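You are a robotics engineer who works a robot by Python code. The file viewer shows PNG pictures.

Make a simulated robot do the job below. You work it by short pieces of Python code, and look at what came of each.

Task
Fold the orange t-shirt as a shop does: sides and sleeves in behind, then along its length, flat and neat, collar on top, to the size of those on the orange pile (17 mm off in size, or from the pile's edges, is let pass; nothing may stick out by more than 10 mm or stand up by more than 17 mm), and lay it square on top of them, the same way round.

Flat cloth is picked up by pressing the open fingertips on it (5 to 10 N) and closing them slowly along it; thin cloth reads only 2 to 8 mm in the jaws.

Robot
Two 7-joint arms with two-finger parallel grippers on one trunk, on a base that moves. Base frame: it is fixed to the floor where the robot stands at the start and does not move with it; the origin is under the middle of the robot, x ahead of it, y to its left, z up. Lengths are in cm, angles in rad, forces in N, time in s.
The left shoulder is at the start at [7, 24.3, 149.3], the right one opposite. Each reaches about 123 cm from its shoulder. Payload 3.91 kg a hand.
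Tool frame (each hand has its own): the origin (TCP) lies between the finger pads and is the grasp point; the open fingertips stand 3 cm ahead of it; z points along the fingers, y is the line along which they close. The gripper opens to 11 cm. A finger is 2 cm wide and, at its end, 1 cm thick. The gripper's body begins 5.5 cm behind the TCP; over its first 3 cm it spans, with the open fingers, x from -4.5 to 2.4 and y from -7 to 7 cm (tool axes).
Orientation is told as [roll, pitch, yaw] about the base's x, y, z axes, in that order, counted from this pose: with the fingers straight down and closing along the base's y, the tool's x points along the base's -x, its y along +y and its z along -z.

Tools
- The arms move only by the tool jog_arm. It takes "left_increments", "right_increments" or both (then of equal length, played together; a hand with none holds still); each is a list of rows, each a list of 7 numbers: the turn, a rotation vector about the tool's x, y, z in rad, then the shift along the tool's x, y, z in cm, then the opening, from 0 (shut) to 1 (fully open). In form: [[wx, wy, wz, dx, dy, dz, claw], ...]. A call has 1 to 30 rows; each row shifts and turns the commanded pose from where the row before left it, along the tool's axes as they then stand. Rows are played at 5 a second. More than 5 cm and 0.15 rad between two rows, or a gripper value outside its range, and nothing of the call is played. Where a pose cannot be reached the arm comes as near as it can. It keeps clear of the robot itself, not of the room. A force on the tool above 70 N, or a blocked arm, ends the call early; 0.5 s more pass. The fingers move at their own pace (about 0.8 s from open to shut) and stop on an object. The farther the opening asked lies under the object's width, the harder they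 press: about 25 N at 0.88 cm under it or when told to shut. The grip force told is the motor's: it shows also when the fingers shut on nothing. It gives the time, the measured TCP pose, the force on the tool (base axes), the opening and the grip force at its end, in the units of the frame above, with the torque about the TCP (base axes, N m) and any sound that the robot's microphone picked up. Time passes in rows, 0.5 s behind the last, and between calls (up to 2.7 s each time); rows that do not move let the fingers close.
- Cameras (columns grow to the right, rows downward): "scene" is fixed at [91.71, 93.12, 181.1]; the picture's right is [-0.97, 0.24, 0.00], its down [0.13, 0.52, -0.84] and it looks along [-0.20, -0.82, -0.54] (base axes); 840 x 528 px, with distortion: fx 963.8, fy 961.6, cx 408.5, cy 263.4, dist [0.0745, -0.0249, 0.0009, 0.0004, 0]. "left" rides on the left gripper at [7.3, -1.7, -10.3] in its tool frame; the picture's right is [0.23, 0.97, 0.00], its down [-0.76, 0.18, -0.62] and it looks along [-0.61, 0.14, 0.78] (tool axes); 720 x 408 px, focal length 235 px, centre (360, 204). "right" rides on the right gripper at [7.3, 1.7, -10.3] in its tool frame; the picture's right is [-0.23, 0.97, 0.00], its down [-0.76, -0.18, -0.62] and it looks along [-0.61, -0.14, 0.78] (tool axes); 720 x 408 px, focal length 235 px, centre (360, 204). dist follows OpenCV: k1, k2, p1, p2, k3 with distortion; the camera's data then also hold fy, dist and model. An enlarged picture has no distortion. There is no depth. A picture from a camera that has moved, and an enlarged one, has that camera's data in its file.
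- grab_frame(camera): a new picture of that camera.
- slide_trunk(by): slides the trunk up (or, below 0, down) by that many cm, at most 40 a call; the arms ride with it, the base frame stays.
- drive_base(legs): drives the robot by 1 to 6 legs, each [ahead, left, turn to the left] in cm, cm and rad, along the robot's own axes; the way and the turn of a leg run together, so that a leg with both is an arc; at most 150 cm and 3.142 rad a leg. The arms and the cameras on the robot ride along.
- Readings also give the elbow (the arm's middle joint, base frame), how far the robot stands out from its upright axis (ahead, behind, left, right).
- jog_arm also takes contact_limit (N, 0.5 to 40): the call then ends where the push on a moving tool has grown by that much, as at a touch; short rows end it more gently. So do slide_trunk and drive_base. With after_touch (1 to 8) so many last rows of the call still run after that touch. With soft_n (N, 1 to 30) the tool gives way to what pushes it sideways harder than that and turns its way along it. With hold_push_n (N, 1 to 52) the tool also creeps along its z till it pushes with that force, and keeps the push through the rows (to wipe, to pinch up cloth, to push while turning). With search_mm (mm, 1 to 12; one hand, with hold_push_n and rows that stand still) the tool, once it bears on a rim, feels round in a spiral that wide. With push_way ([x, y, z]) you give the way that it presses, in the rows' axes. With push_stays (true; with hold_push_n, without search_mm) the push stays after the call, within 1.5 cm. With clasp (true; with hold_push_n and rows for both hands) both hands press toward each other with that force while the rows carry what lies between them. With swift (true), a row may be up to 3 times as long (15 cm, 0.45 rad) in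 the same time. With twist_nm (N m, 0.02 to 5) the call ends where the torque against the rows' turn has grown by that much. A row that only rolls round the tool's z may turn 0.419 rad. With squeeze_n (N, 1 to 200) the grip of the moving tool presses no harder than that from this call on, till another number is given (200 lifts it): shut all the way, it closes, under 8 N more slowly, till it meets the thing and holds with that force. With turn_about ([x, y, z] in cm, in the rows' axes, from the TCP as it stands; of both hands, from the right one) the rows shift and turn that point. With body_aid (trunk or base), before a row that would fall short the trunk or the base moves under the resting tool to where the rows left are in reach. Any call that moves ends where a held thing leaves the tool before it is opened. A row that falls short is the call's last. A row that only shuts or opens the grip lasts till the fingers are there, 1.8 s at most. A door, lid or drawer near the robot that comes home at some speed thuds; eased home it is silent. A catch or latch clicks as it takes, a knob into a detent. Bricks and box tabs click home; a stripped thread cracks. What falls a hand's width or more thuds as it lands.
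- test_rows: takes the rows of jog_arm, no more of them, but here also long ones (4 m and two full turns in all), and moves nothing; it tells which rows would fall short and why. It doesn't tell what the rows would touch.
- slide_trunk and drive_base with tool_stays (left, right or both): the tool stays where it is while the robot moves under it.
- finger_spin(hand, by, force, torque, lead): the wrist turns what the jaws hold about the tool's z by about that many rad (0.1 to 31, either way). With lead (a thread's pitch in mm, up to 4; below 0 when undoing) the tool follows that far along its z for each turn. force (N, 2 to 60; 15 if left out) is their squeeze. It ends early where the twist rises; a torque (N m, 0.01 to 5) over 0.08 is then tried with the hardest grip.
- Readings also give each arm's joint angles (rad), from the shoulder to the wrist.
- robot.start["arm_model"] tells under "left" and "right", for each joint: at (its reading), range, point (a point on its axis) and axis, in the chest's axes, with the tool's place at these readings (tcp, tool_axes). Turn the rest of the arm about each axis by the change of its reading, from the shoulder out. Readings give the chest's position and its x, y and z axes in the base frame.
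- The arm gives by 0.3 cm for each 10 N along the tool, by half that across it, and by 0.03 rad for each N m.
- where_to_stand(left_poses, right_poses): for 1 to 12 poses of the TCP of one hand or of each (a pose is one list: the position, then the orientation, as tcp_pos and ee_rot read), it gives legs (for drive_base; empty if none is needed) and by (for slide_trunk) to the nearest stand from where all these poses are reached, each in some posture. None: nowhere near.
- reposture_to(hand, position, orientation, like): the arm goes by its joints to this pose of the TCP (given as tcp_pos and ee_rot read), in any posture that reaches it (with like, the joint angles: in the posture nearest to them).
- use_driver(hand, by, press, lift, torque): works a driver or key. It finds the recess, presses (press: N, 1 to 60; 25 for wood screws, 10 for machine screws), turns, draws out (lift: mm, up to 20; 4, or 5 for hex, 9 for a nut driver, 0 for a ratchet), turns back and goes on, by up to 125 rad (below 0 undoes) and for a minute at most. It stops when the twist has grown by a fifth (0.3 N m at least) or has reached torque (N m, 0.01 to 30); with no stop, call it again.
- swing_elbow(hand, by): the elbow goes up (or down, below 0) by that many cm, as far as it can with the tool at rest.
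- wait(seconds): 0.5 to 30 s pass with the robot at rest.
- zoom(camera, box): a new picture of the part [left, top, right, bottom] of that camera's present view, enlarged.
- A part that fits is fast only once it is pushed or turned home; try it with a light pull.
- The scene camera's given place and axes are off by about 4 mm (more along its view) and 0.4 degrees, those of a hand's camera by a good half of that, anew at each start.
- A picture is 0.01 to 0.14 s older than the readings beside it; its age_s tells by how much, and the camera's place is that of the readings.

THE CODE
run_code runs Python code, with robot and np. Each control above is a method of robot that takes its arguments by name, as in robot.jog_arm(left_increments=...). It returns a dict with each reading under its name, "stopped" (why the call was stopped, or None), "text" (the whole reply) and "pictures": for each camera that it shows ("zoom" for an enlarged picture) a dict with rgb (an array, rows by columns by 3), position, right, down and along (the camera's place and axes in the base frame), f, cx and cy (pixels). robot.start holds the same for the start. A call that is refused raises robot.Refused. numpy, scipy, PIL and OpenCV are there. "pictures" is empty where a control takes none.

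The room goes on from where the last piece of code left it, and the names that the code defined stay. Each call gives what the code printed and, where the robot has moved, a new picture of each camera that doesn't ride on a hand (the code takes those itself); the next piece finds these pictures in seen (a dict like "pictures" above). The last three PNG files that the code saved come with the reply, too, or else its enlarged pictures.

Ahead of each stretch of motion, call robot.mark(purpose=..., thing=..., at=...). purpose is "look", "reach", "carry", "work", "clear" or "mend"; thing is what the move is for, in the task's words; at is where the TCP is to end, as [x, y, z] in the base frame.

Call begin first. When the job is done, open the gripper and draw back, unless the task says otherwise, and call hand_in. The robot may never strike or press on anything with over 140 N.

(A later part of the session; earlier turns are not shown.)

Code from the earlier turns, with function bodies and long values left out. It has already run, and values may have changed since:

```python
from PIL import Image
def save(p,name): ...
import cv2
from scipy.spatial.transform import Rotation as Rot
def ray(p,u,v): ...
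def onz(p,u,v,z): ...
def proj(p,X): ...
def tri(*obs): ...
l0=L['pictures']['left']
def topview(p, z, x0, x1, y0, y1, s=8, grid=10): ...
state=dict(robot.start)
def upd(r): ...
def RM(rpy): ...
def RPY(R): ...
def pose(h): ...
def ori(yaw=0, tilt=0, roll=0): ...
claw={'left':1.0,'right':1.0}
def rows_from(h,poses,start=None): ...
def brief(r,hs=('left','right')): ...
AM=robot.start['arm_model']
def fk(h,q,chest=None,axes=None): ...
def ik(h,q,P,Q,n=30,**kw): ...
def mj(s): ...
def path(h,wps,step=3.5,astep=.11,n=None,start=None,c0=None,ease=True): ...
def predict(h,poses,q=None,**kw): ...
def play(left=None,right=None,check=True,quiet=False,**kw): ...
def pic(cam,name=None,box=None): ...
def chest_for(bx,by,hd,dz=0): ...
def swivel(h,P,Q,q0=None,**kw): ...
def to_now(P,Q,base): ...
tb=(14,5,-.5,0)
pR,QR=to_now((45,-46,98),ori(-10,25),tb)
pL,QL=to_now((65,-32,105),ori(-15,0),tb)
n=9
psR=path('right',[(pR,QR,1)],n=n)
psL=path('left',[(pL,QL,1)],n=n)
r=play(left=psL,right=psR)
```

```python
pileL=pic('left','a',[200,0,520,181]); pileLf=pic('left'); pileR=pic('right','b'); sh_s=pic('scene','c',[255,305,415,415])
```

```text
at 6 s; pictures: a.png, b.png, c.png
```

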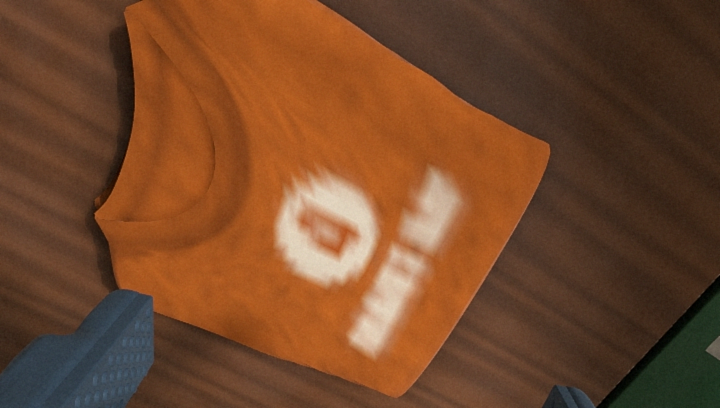

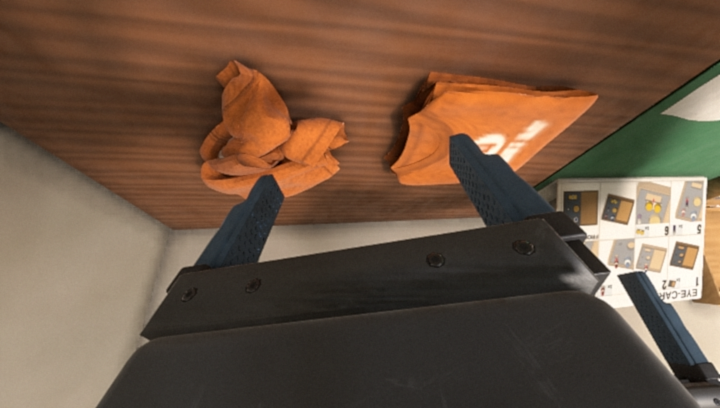

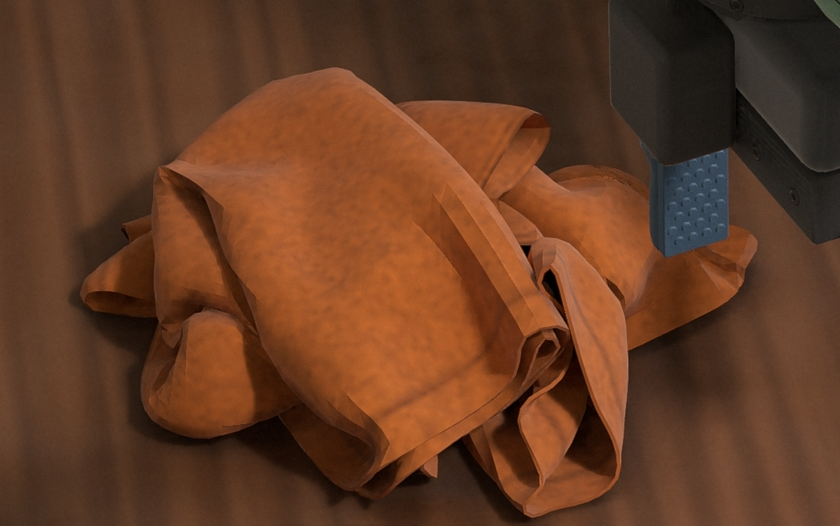

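```python
rz=pic('right',None,[170,40,390,210])
robot.mark(purpose='reach',thing='orange t-shirt',at=[65,-32,105])
r=upd(robot.drive_base(legs=[[8.3,0,-.5]]));brief(r)
l2=pic('left','a');l2z=pic('left','b',[240,10,500,170]);save(rz,'c.png')
```

```text
t 7.7 stopped: None
  left p [64.81, -31.74, 105.33] rot [0.0, -0.004, -0.269] F [0.1, 0.3, 0.1] w 10.99 gf 0.1 elb [78.1, 16.7, 121.4] q [0.984, 0.384, -1.386, 1.873, 1.031, -1.674, 1.648]
  right p [44.82, -45.77, 98.31] rot [-0.004, -0.438, -0.174] F [0.4, 0.1, 0.5] w 10.99 gf 0.1 elb [-12.2, -41.1, 104.1] q [-0.246, 0.576, -0.145, 2.288, 0.463, -1.435, 0.152]
  base [13.91, 5.13, -0.508] chest [14.76, 4.59, 149.23] out [67.0, 27.0, 49.0, 63.0]
at 8 s; pictures: scene, a.png, b.png, c.png
```

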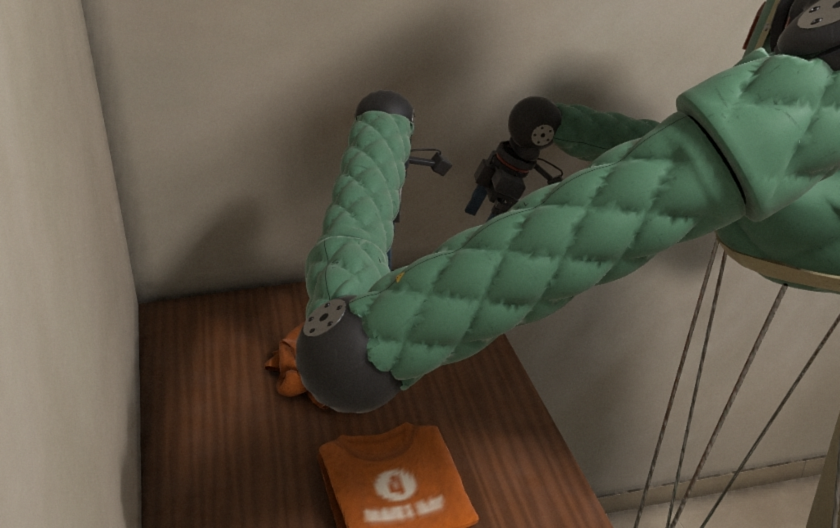

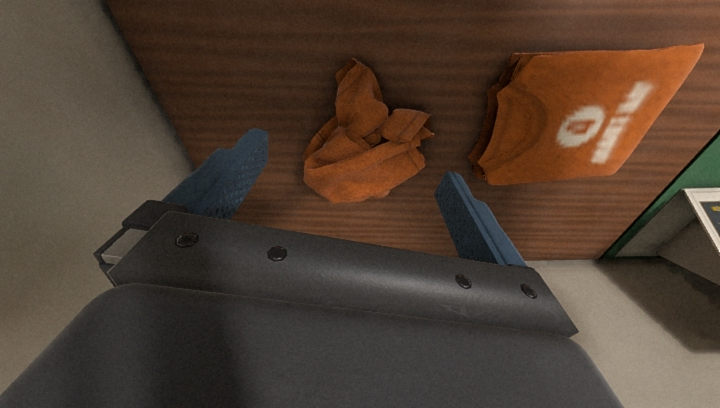

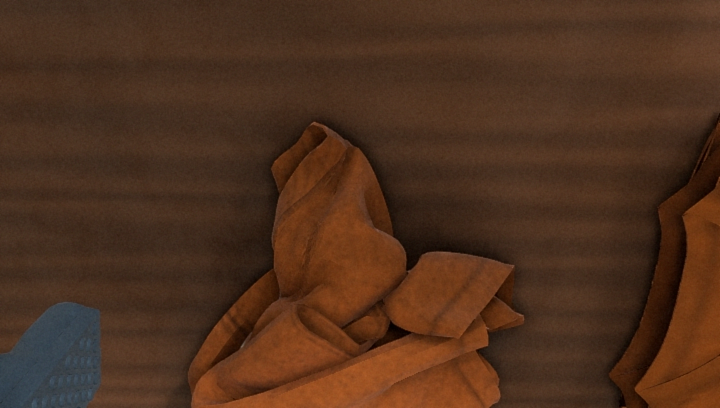

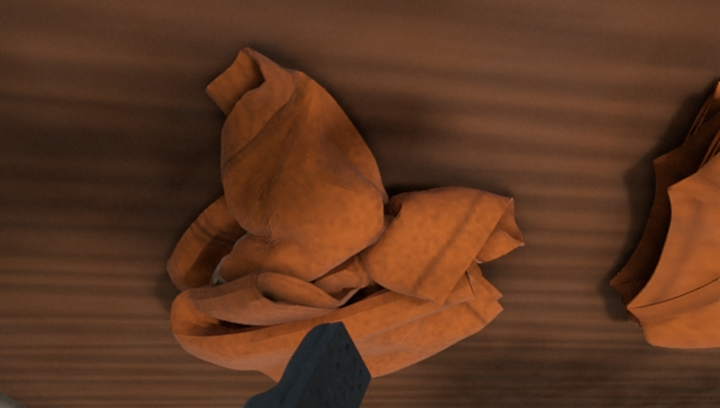

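```python
def enh(rgb,g=0.75,gain=None):
    a=rgb.astype(float)/255
    if gain is None: gain=1/max(np.percentile(a[...,0],99.5),.3)
    return (np.clip(a*gain,0,1)**g*255).astype(np.uint8)
def show(p,name,up=1.5,g=.85):
    im=enh(p['rgb'],g)
    if up!=1: im=cv2.resize(im,None,fx=up,fy=up,interpolation=cv2.INTER_CUBIC)
    Image.fromarray(im).save(name+'.png')
za=pic('left',None,[295,50,445,135]);zb=pic('left',None,[295,122,445,207]);show(za,'a');show(zb,'b')
r2=pic('right');save(r2,'c.png')
```

```text
at 8 s; pictures: a.png, b.png, c.png
```

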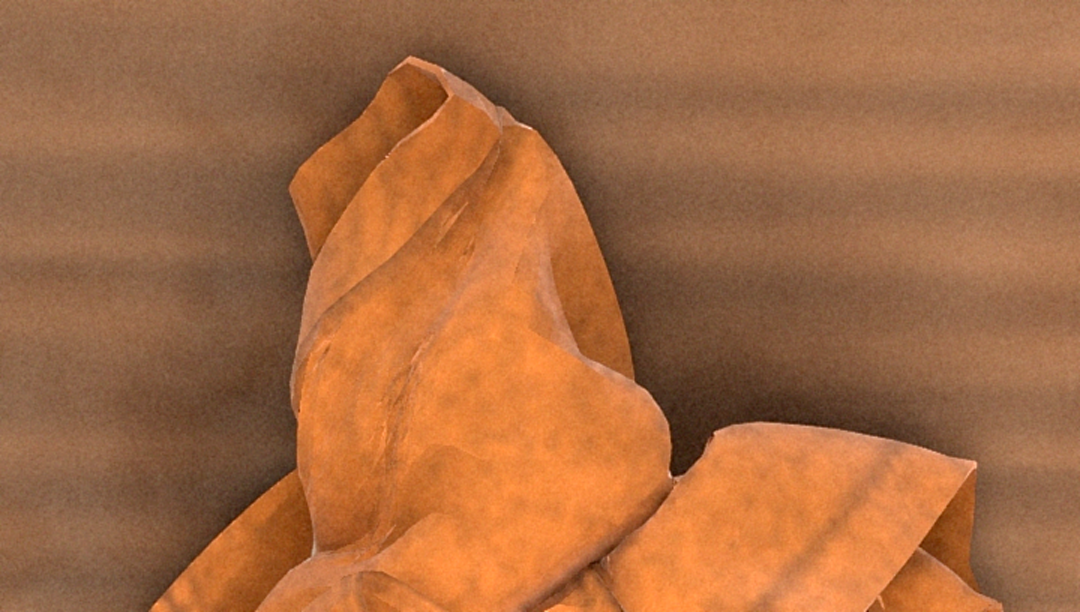

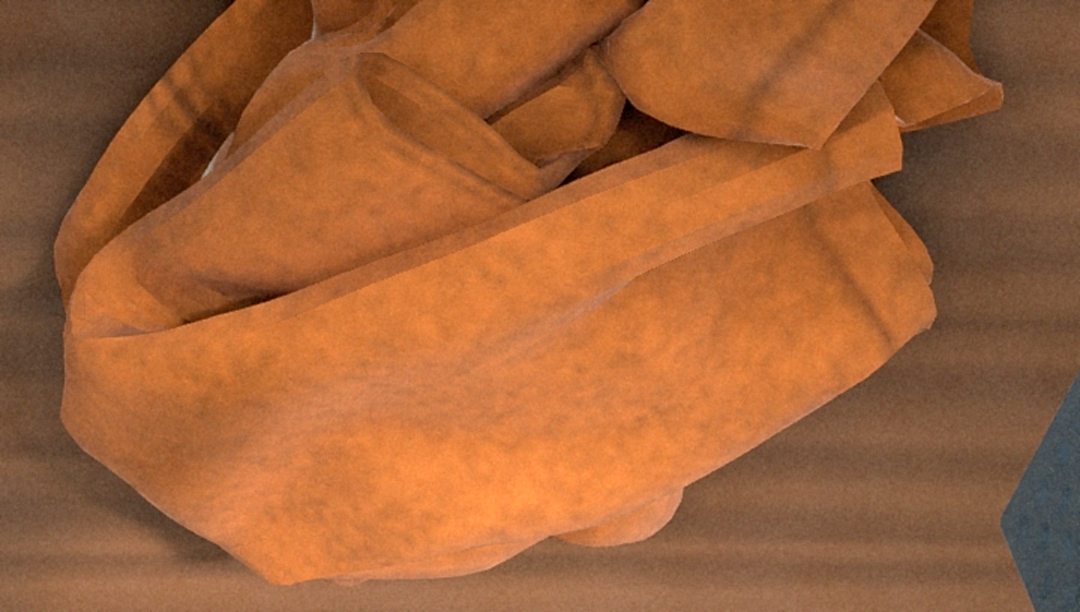

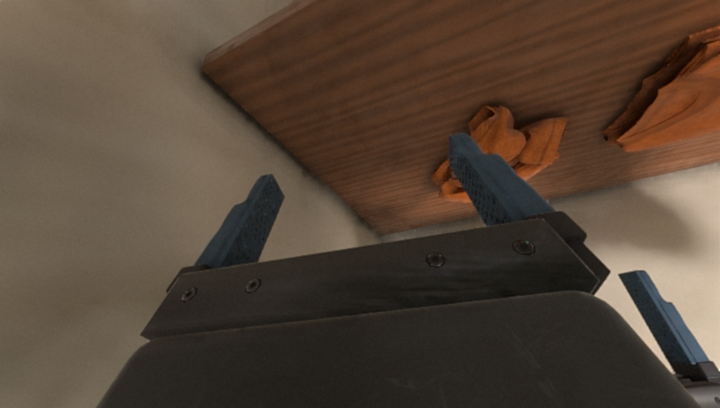

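```python
def T(name,*obs):
    X,e=tri(*obs);print(name,X.round(1),np.round(e,2));return X
u=1.5
T('collar tip',(za,410/u,57/u),(rz,247,47))
T('collar tip2',(za,450/u,95/u),(rz,263,80))
T('low corner',(za,290/u,187/u),(rz,206,91))
T('sleeve corner',(za,975/u,462/u),(rz,513,199))
T('sleeve corner',(za,975/u,462/u),(rz,513,199),(sh_s,624,478))
T('sleeve c2',(zb,1001/u,95/u),(rz,523,244),(sh_s,530,515))
T('sleeve c3',(zb,820/u,148/u),(rz,445,303),(sh_s,545,240))
T('notch',(za,672/u,478/u),(rz,385,203))
for P in ([61.5,-33,80],[63,-30.5,80],[66,-29.5,80],[66,-31,82],[66,-34,82]):
    print(P,(proj(za,P)*u).round(),proj(rz,P).round(),proj(sh_s,P).round())
z=pic('right',None,[425,95,575,180]);show(z,'a');r2z=z
Image.fromarray(topview(l2,81,55,90,-50,-15,s=24,grid=5)).save('b.png')
```

```text
collar tip [ 61.5 -32.5  81. ] [0.02 0.02]
collar tip2 [ 61.9 -31.9  82.4] [0.04 0.04]
low corner [ 63.5 -34.8  81. ] [0.01 0.01]
sleeve corner [ 68.9 -21.6  81.1] [0.04 0.04]
sleeve corner [ 68.9 -21.4  80.6] [0.17 0.37 0.51]
sleeve c2 [ 72.2 -20.5  80.7] [0.04 0.53 0.55]
sleeve c3 [ 70.2 -25.5  87.2] [0.18 0.23 0.11]
notch [ 68.5 -28.   82.2] [0.19 0.19]
[61.5, -33, 80] [[385.  46.]] [[239.  30.]] [[747. 241.]]
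[63, -30.5, 80] [[526. 136.]] [[314.  70.]] [[722. 290.]]
[66, -29.5, 80] [[580. 309.]] [[351. 131.]] [[644. 320.]]
[66, -31, 82] [[505. 340.]] [[314. 159.]] [[634. 249.]]
[66, -34, 82] [[344. 346.]] [[244. 157.]] [[616. 198.]]
at 8 s; pictures: a.png, b.png
```

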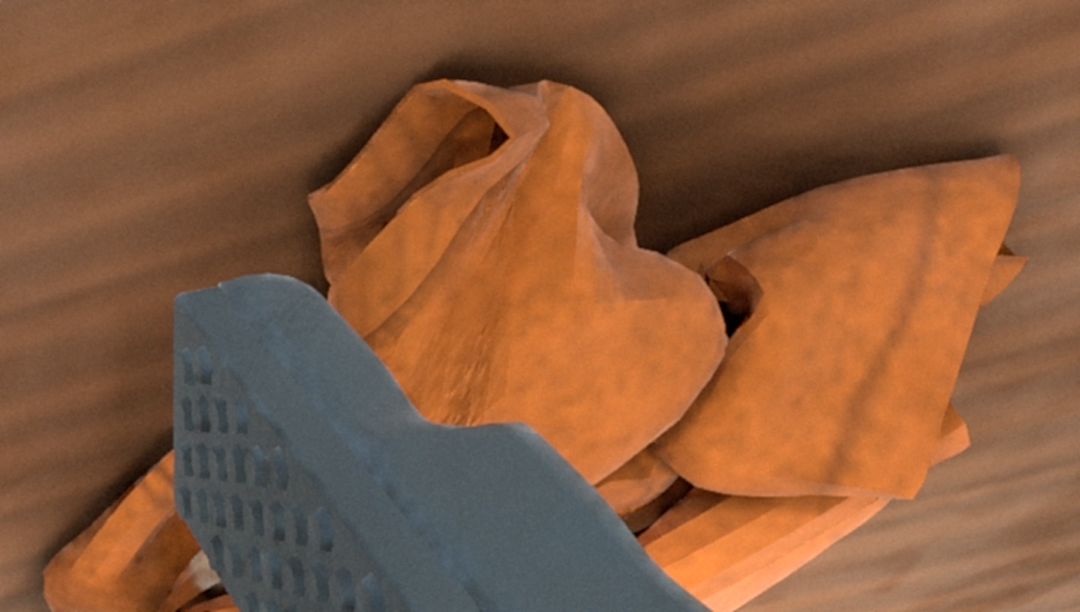

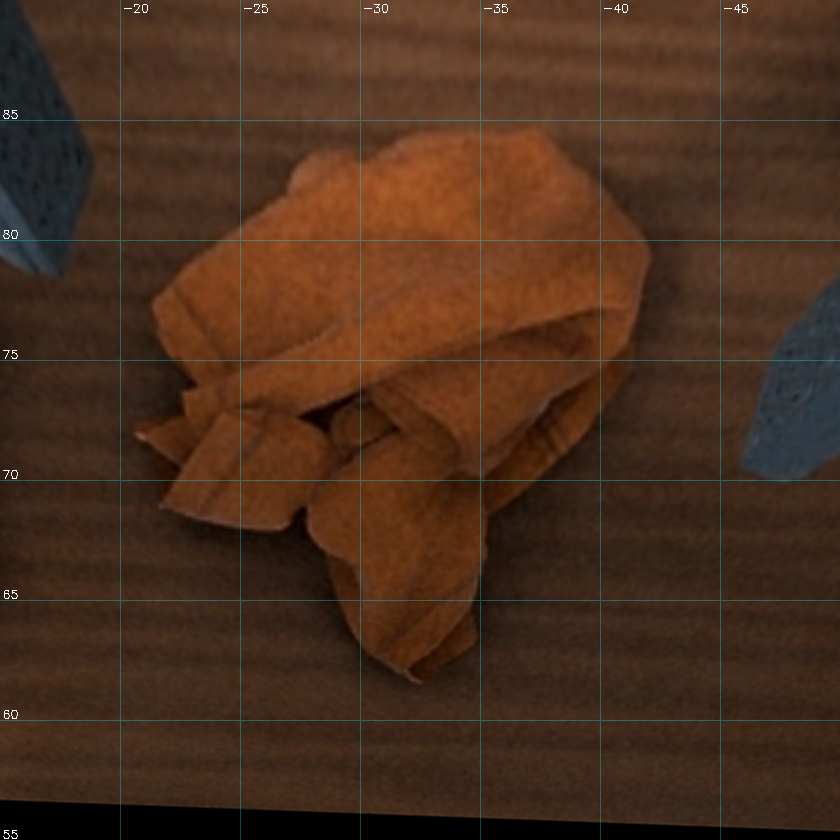

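```python
def swiv_angle(h,q):
    p,Tm,pts,_=fk(h,q,chest=[0,0,0],axes=np.eye(3))
    S,E,W=pts[1],pts[3],pts[5]; a=(W-S)/np.linalg.norm(W-S)
    d=np.array([0,0,-1.]);d=d-a*(d@a);d/=np.linalg.norm(d);o=np.cross(a,d)
    e=E-S
    return np.degrees(np.arctan2(e@o,e@d))
for h,qs in (('right',[[-0.374,0.508,0.379,2.311,0.656,-1.998,0.098],[-0.358,0.546,0.333,2.299,0.679,-1.984,0.15],[-0.246,0.576,-0.143,2.286,0.463,-1.433,0.15]]),('left',[[1.124,0.284,-1.367,1.45,1.133,-1.581,1.119],[0.986,0.382,-1.386,1.869,1.031,-1.674,1.646]])):
    print(h,[round(swiv_angle(h,q),1) for q in qs])
for P,Q in (([66.3,-29.6,91],ori(20,5)),([66.3,-29.6,82.5],ori(20,0)),([62,-40,130],ori(-10,70)),([52,-52,82.5],ori(-90,0))):
    s=swivel('right',P,Q)
    print(P,[(round(swiv_angle('right',q)),int(e[1]),round(float(q[1]),2)) for q,e in s[::2]])
```

```text
right [np.float64(-41.1), np.float64(-42.6), np.float64(-41.2)]
left [np.float64(71.0), np.float64(67.0)]
[66.3, -29.6, 91] [(26, -4, -0.37), (18, -9, -0.27), (11, -13, -0.17), (3, -18, -0.08), (-4, -23, 0.02), (-12, -28, 0.11), (-19, -33, 0.19), (-26, -38, 0.28), (-34, -42, 0.35), (-41, -46, 0.42), (-48, -50, 0.48), (-55, -53, 0.53), (-62, -56, 0.56), (-68, -58, 0.59), (-75, -60, 0.6), (-81, -62, 0.61), (-88, -62, 0.6), (-95, -63, 0.58), (-101, -63, 0.55), (-108, -62, 0.5), (-116, -61, 0.44), (-123, -59, 0.38), (-131, -56, 0.3)]
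[66.3, -29.6, 82.5] [(28, -4, -0.38), (20, -8, -0.28), (12, -13, -0.18), (5, -17, -0.09), (-3, -22, -0.0), (-11, -27, 0.09), (-18, -31, 0.17), (-26, -36, 0.25), (-33, -40, 0.32), (-41, -44, 0.38), (-48, -48, 0.43), (-55, -51, 0.47), (-62, -53, 0.5), (-69, -56, 0.52), (-76, -57, 0.53), (-83, -59, 0.53), (-90, -59, 0.52), (-97, -60, 0.49), (-104, -59, 0.46), (-111, -59, 0.41), (-119, -57, 0.35), (-127, -55, 0.28)]
[62, -40, 130] [(22, -8, -0.36), (14, -13, -0.23), (6, -19, -0.1), (-2, -25, 0.03), (-11, -31, 0.16), (-19, -37, 0.28), (-27, -43, 0.41), (-34, -48, 0.52), (-42, -53, 0.63), (-49, -57, 0.73), (-55, -61, 0.82), (-61, -64, 0.9), (-67, -66, 0.96), (-72, -68, 1.0), (-76, -70, 1.04), (-80, -71, 1.06), (-84, -71, 1.08), (-88, -72, 1.09), (-92, -72, 1.09), (-95, -73, 1.08), (-99, -73, 1.06), (-103, -73, 1.03), (-108, -72, 0.99), (-113, -71, 0.94), (-118, -70, 0.88)]
[52, -52, 82.5] [(31, -8, -0.37), (23, -11, -0.28), (15, -14, -0.19), (8, -18, -0.1), (0, -21, -0.0), (-7, -26, 0.1), (-15, -30, 0.2), (-23, -34, 0.29), (-31, -39, 0.39), (-38, -43, 0.49), (-46, -47, 0.58), (-53, -51, 0.66), (-60, -55, 0.73), (-67, -58, 0.79), (-73, -61, 0.84), (-78, -63, 0.88), (-84, -65, 0.91), (-89, -66, 0.93), (-94, -67, 0.93), (-99, -68, 0.93), (-104, -69, 0.92), (-110, -70, 0.9), (-115, -70, 0.86), (-121, -70, 0.82), (-128, -69, 0.76), (-135, -68, 0.69)]
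at 8 s; pictures: none, as the robot has not moved
```

```python
def ik_sw(h,q,P,Q,sw,**kw):
    q,e=ik(h,q,P,Q,n=60,**kw);rg=np.array(AM[h]['range'])
    for _ in range(12):
        cur=swiv_angle(h,q)
        if abs(cur-sw)<.7:break
        p,Tm,pts,axs=fk(h,q,**kw)
        J=np.array([np.r_[np.cross(a,p-o),30*a] for o,a in zip(pts,axs)]).T
        nv=np.linalg.svd(J)[2][-1]; g=(swiv_angle(h,q+.01*nv)-cur)/.01
        if abs(g)<1:break
        q2=q+nv*np.clip((sw-cur)/g,-.15,.15)
        if np.any(q2<rg[:,0]+.01) or np.any(q2>rg[:,1]-.01):break
        q,e=ik(h,q2,P,Q,n=10,**kw)
    return q,e
def predict(h,poses,q=None,sw=None,pr=True,**kw):
    q=np.array(state[h+'_joint angles'] if q is None else q);out=[];s=swiv_angle(h,q) if sw is None else sw
    for P,Q,c in poses:
        q,e=ik_sw(h,q,P,Q,s,**kw);s2=swiv_angle(h,q)
        if abs(s2-s)>2 and sw is None: s=s2
        pts=fk(h,q,**kw)[2];out.append((pts[3],e,pts[5]))
    E=np.array([o[0] for o in out]);W=np.array([o[2] for o in out])
    if pr: print(h,'elbow ymin %.0f xmax %.0f zmin %.0f'%(E[:,1].min(),E[:,0].max(),E[:,2].min()),'end',E[-1].round(),'wrist ymin %.0f xmax %.0f'%(W[:,1].min(),W[:,0].max()),'maxerr %.1f'%max(o[1] for o in out),'q',q.round(2),'sw %.0f'%swiv_angle(h,q))
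    return q,E,W
robot.mark(purpose='reach',thing='orange t-shirt',at=[66.3,-29.6,92])
r=upd(robot.swing_elbow(hand='right',by=-5));brief(r,['right']);print(swiv_angle('right',state['right_joint angles']))
psR=path('right',[([60,-33,95],ori(12,14),.6),([65.5,-29.9,91],ori(20,5),.5)],n=13)
psL=path('left',[([52,0,103],ori(-55,40),1)],n=11)
predict('right',psR);predict('left',psL);
```

```text
t 8.8 stopped: None
  right p [45.02, -45.82, 98.21] rot [0.0, -0.438, -0.174] F [-0.2, 0.5, 0.8] w 10.99 gf 0.0 elb [-9.1, -31.1, 99.4] q [-0.265, 0.354, -0.012, 2.285, 0.398, -1.531, -0.068]
  base [13.91, 5.14, -0.508] chest [14.91, 4.56, 149.28] out [67.0, 27.0, 49.0, 51.0]
-26.600171357647728
right elbow ymin -39 xmax 16 zmin 99 end [ 16. -38.  99.] wrist ymin -44 xmax 64 maxerr 0.0 q [ 0.24  0.28 -0.62  1.84  0.4  -1.77 -0.16] sw -26
left elbow ymin 18 xmax 78 zmin 118 end [ 59.  58. 118.] wrist ymin -29 xmax 63 maxerr 5.2 q [ 0.16  1.   -1.2   2.49 -0.11 -1.23  1.01] sw 67
at 9 s; pictures: scene
```

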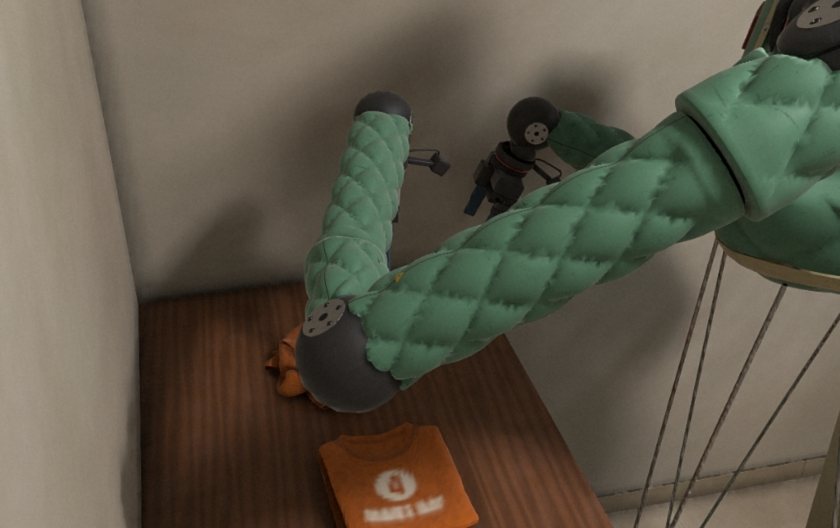

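```python
psL=path('left',[([58,-4,100],ori(-52,30),1)],n=11)
predict('left',psL);
r=play(left=psL,right=psR)
print(swiv_angle('right',state['right_joint angles']),swiv_angle('left',state['left_joint angles']))
r3=pic('right','a');l3=pic('left','b')
```

```text
left elbow ymin 18 xmax 78 zmin 117 end [ 65.  52. 117.] wrist ymin -30 xmax 64 maxerr 0.0 q [ 0.4   0.92 -1.25  2.43  0.21 -1.33  1.01] sw 67
t 13.4 stopped: None
  left p [57.92, -4.05, 99.99] rot [0.002, -0.525, -0.908] F [-0.9, 0.0, 0.7] w 10.99 gf 0.1 elb [74.4, 47.1, 125.7] q [0.84, 0.942, -1.745, 2.447, 0.183, -1.285, 1.307]
  right p [65.38, -30.1, 90.93] rot [-0.003, -0.082, 0.353] F [-0.2, 0.3, -0.1] w 5.4 gf 0.1 elb [14.9, -34.0, 97.5] q [0.18, 0.213, -0.531, 1.864, 0.304, -1.813, -0.253]
  base [13.91, 5.14, -0.508] chest [15.1, 4.95, 149.25] out [67.0, 27.0, 74.0, 42.0]
-19.55135210999923 83.33407683559689
at 13 s; pictures: scene, a.png, b.png
```

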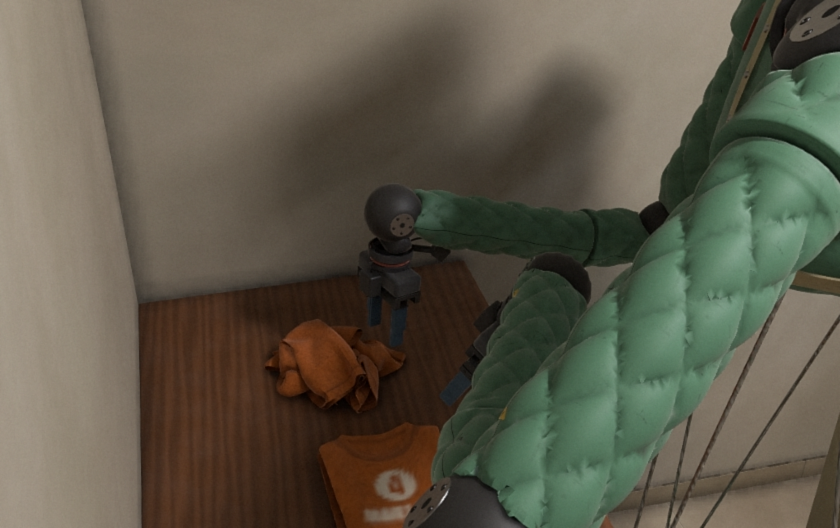

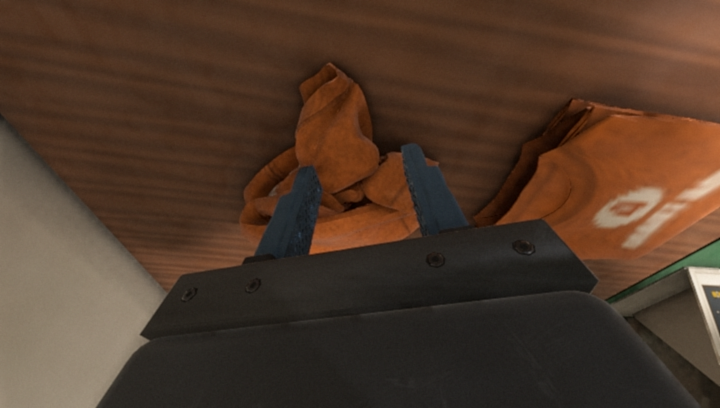

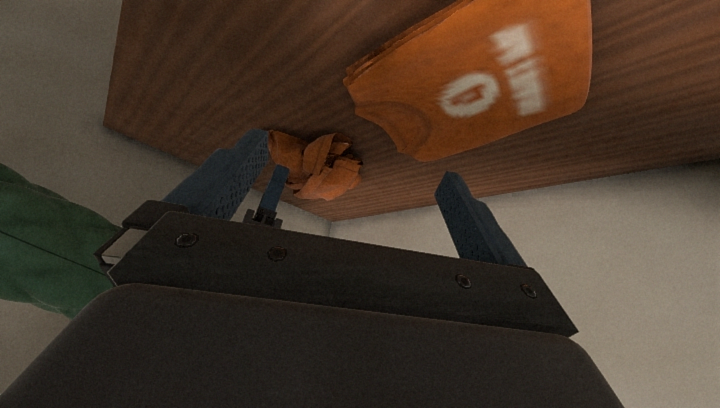

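```python
def overlay(p,polys,name,up=1.5,g=.85,cols=None):
    im=enh(p['rgb'],g); im=np.ascontiguousarray(cv2.resize(im,None,fx=up,fy=up,interpolation=cv2.INTER_CUBIC))
    for i,P in enumerate(polys):
        uv=((proj(p,P)+.5)*up-.5).round().astype(np.int32);c=(0,255,255) if cols is None else cols[i]
        if len(uv)==1: cv2.circle(im,tuple(int(x) for x in uv[0]),4,c,1)
        else: cv2.polylines(im,[uv],len(uv)>2,c,1)
    Image.fromarray(im).save(name+'.png')
def tips(P,Q,w):
    P=np.array(P,float);out=[]
    for s in(1,-1):
        out.append([P+Q@np.array([x,s*(w/2+y),3]) for x,y in((-1,0),(1,0),(1,1),(-1,1))])
    return out
z=pic('right',None,[240,50,460,175]);r3z=z
G=[66.2,-29.6,82.4]
overlay(z,tips(G,ori(20,0),5.4)+tips(np.array(G)+[0,0,3],ori(20,0),5.4),'a',cols=[(0,255,255)]*2+[(0,255,0)]*2)
z=pic('scene',None,[320,310,440,390]);overlay(z,tips(G,ori(20,0),5.4),'b',up=1.2)
```

```text
at 13 s; pictures: a.png, b.png
```

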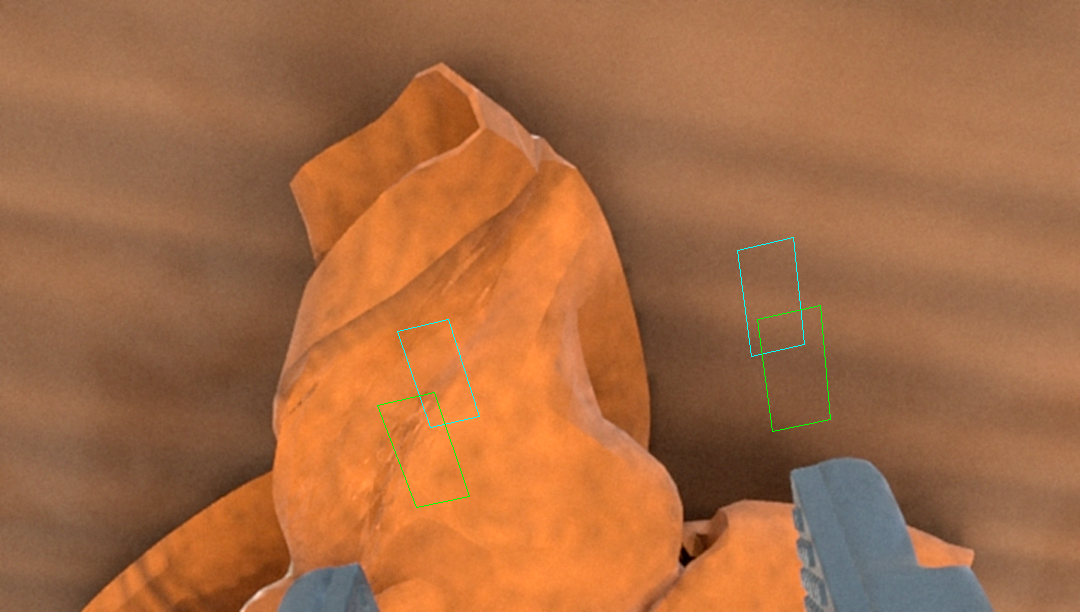

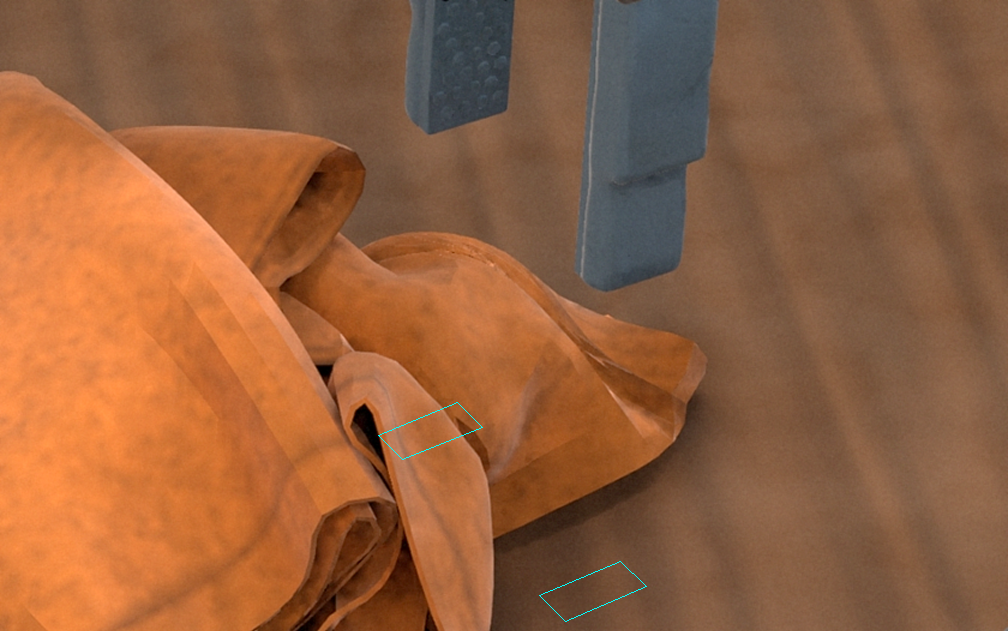

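```python
G=np.array([66.7,-29.7,82.4]);Q=ori(20,0)
robot.mark(purpose='reach',thing='shoulder of the orange t-shirt',at=list(G))
ps=path('right',[(G+[0,0,4],Q,.5)],n=3)+[(G+[0,0,dz],Q,.5) for dz in (3,2,1.3,.7,.2,-.3,-.8)]
r=play(right=ps,contact_limit=5)
print(r['text'])
z=pic('scene','b',[320,310,440,390]);z=pic('right','a',[200,80,520,260])
```

```text
t 17.2 stopped: stopped in row 7 (right hand): the force on the tool changed by as much as was asked; the commanded pose now lies on the row's line, as far along as the tool got
  right p [66.78, -29.74, 83.96] rot [0.0, -0.005, 0.344] F [-0.6, 1.0, 3.2] w 5.4 gf 0.1 elb [16.4, -33.2, 97.5] q [0.197, 0.19, -0.572, 1.7, 0.269, -1.749, -0.253]
  base [13.91, 5.14, -0.508] chest [15.13, 4.99, 149.24] out [69.0, 27.0, 74.0, 41.0]
t: 17.2
left_tcp_pos: [57.99, -4.1, 99.95]
left_ee_rot: [0.0, -0.525, -0.908]
left_contact_force: [-0.9, 0.0, 0.6]
left_wrist_torque: [-0.02, -0.11, 0.07]
left_grip_width: 10.99
left_finger_force: 0.1
left_joint angles: [0.84, 0.942, -1.745, 2.445, 0.185, -1.285, 1.307]
left_elbow: [74.4, 47.0, 125.6]
right_tcp_pos: [66.78, -29.74, 83.96]
right_ee_rot: [0.0, -0.005, 0.344]
right_contact_force: [-0.6, 1.0, 3.2]
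right_wrist_torque: [-0.12, -0.02, -0.02]
right_grip_width: 5.4
right_finger_force: 0.1
right_joint angles: [0.197, 0.19, -0.572, 1.7, 0.269, -1.749, -0.253]
right_elbow: [16.4, -33.2, 97.5]
right joints allow a turn about the tool's z of: [1.396, -3.316]
trunk travel left (down, up): [-93.8, 0.2]
robot x, y, heading: [13.91, 5.14, -0.508]
stands out: [69.0, 27.0, 74.0, 41.0]
chest position: [15.13, 4.99, 149.24]
chest axes: [[0.8748, -0.4844, -0.0064], [0.4844, 0.8748, -0.0022], [0.0066, -0.0012, 1.0]]
stops so far: 1
stopped in row 7 (right hand): the force on the tool changed by as much as was asked; the commanded pose now lies on the row's line, as far along as the tool got
at 18 s; pictures: scene, b.png, a.png
```

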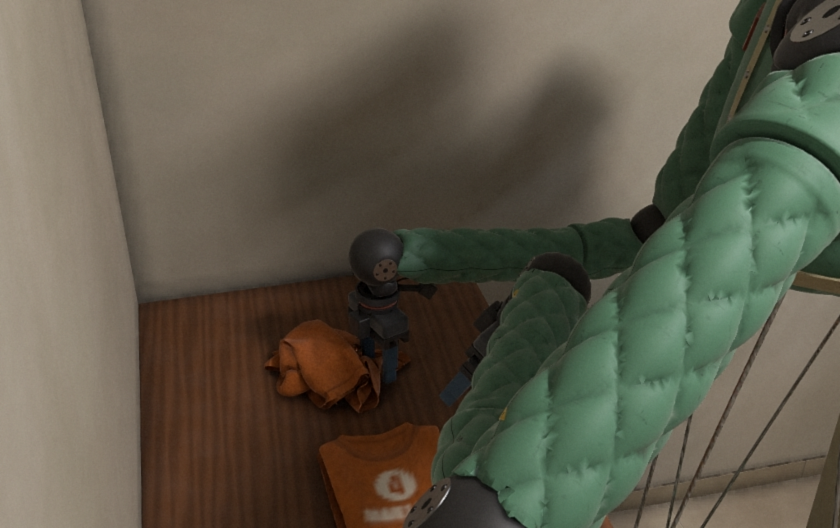

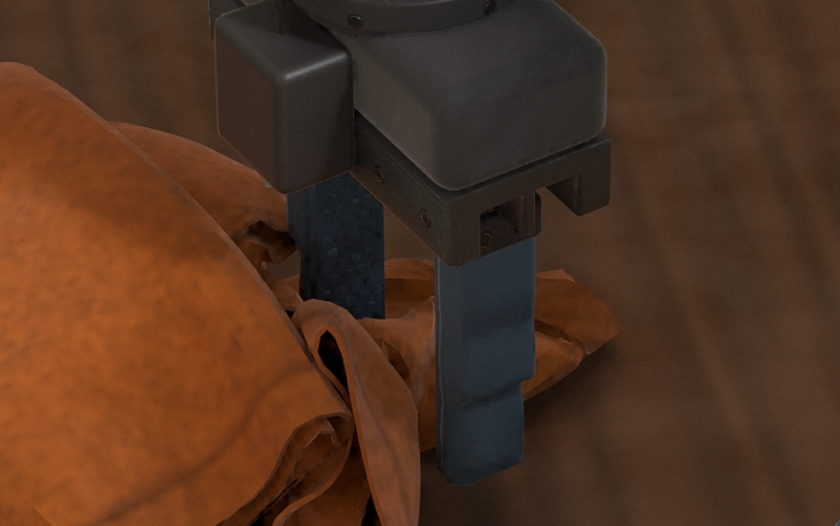

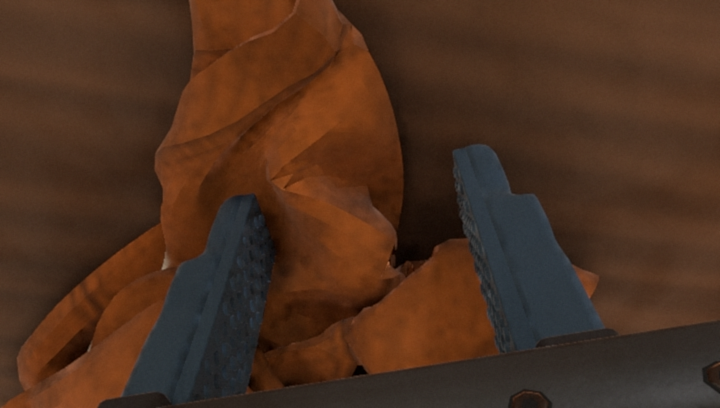

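```python
robot.mark(purpose='work',thing='pinch the shoulder of the orange t-shirt',at=[66.8,-29.7,83.3])
rows=[[0,0,0,0,0,0,.5]]*4+[[0,0,0,0,0,0,float(c)] for c in np.linspace(.45,0,9)]+[[0,0,0,0,0,0,0]]*2
r=upd(robot.jog_arm(right_increments=rows,hold_push_n=7));claw['right']=0;brief(r,['right']);print(r['text'][-400:])
z=pic('scene','b',[320,310,440,390]);z=pic('right','a',[200,80,520,260])
```

```text
t 27.0 stopped: None
  right p [66.73, -29.8, 83.86] rot [0.002, -0.004, 0.339] F [0.4, -1.2, 7.1] w 0.84 gf 4.9 elb [16.4, -33.2, 97.5] q [0.197, 0.188, -0.571, 1.696, 0.269, -1.749, -0.25]
  base [13.91, 5.14, -0.508] chest [15.07, 5.01, 149.25] out [69.0, 27.0, 74.0, 41.0]
.571, 1.696, 0.269, -1.749, -0.25]
right_elbow: [16.4, -33.2, 97.5]
right joints allow a turn about the tool's z of: [1.396, -3.316]
trunk travel left (down, up): [-93.8, 0.2]
robot x, y, heading: [13.91, 5.14, -0.508]
stands out: [69.0, 27.0, 74.0, 41.0]
chest position: [15.07, 5.01, 149.25]
chest axes: [[0.8748, -0.4844, -0.006], [0.4844, 0.8748, -0.0021], [0.0062, -0.0011, 1.0]]
stops so far: 1
at 27 s; pictures: scene, b.png, a.png
```

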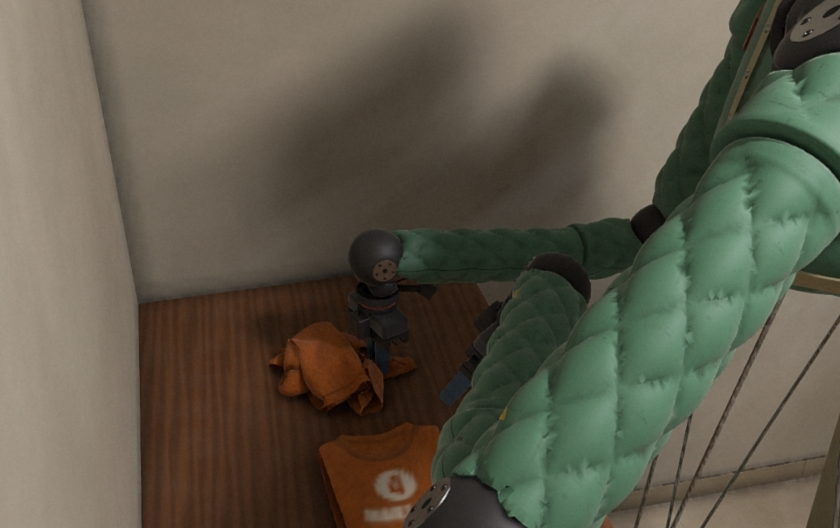

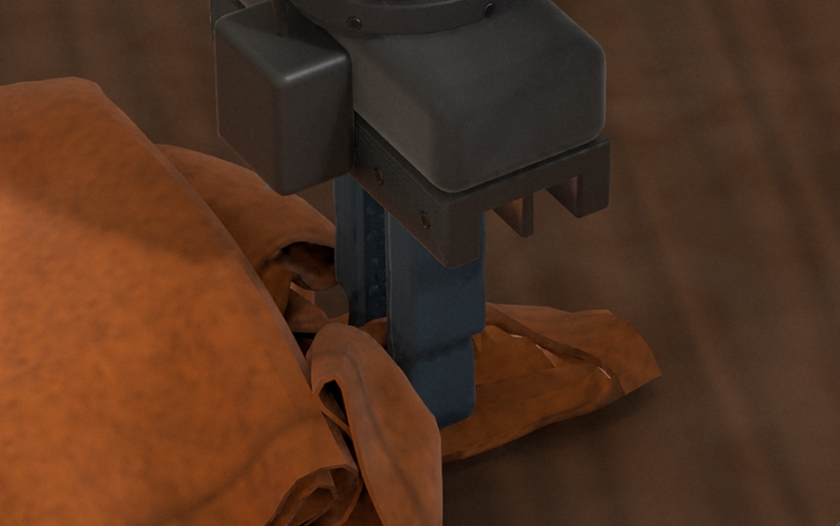

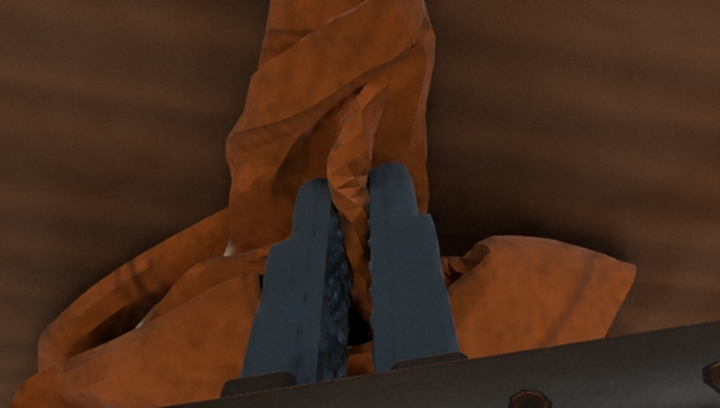

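```python
p,Q=pose('right')
ps=[(p,Q,0)]+path('right',[(p+[0,0,5],ori(20,0),0),([69,-33,106],ori(15,30),0),([74,-36,136],ori(0,70),0)],step=3)
print(len(ps));q,E,W=predict('right',ps)
if E[:,1].min()>-48:
    robot.mark(purpose='work',thing='lift the orange t-shirt to hang it out',at=[74,-36,136])
    r=play(right=ps)
    z=pic('scene','a',[150,0,550,420]);r4=pic('right','b');l4=pic('left','c')
```

```text
22
right elbow ymin -41 xmax 26 zmin 98 end [ 26. -41. 103.] wrist ymin -36 xmax 67 maxerr 0.0 q [ 0.44  0.22 -0.31  2.27  0.4  -1.34  0.13] sw -19
t 32.2 stopped: None
  right p [74.0, -35.78, 135.79] rot [0.005, -1.216, 0.002] F [-0.1, 0.4, 0.7] w 0.5 gf 25.2 elb [29.0, -30.8, 100.4] q [0.379, 0.014, -0.201, 2.29, 0.344, -1.435, -0.077]
  base [13.91, 5.14, -0.508] chest [15.19, 4.96, 149.26] out [76.0, 27.0, 74.0, 31.0]
at 33 s; pictures: scene, a.png, b.png, c.png
```

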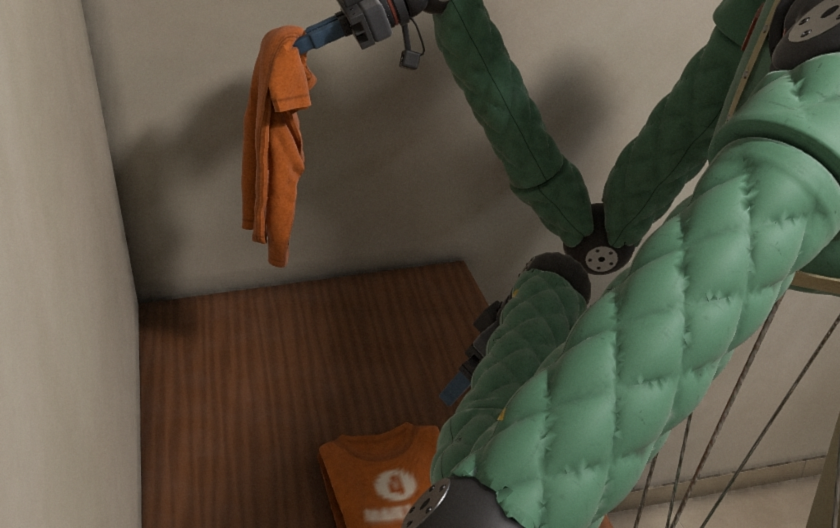

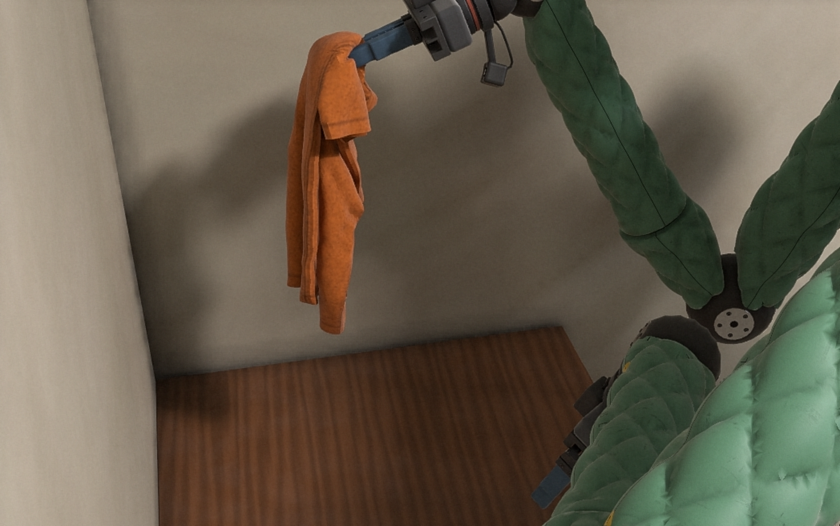

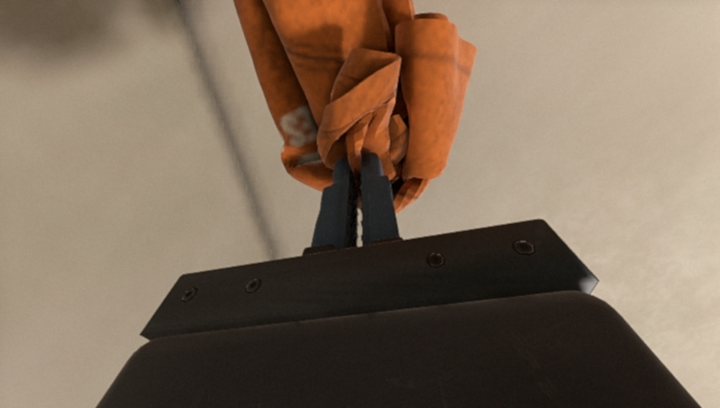

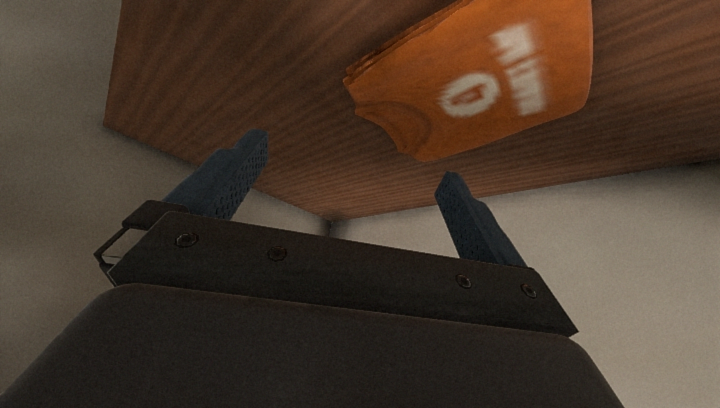

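```python
s1=pic('scene',None,[200,15,380,150]);s2=pic('scene',None,[190,130,380,280]);show(s1,'a',1.4);show(s2,'b',1.4)
z=pic('right',None,[170,0,550,215]);show(z,'c');r4z=z
for uv in [(280,267),(250,230),(285,27),(300,48)]:
    o,d=ray(l0 if False else pic('scene'),*uv);print(uv,(o+d*(-36-o[1])/d[1]).round(1))
```

```text
(280, 267) [ 80.8 -36.   98.9]
(250, 230) [ 84.8 -36.  106.3]
(285, 27) [ 77.3 -36.  137.4]
(300, 48) [ 75.4 -36.  134.3]
at 33 s; pictures: a.png, b.png, c.png
```

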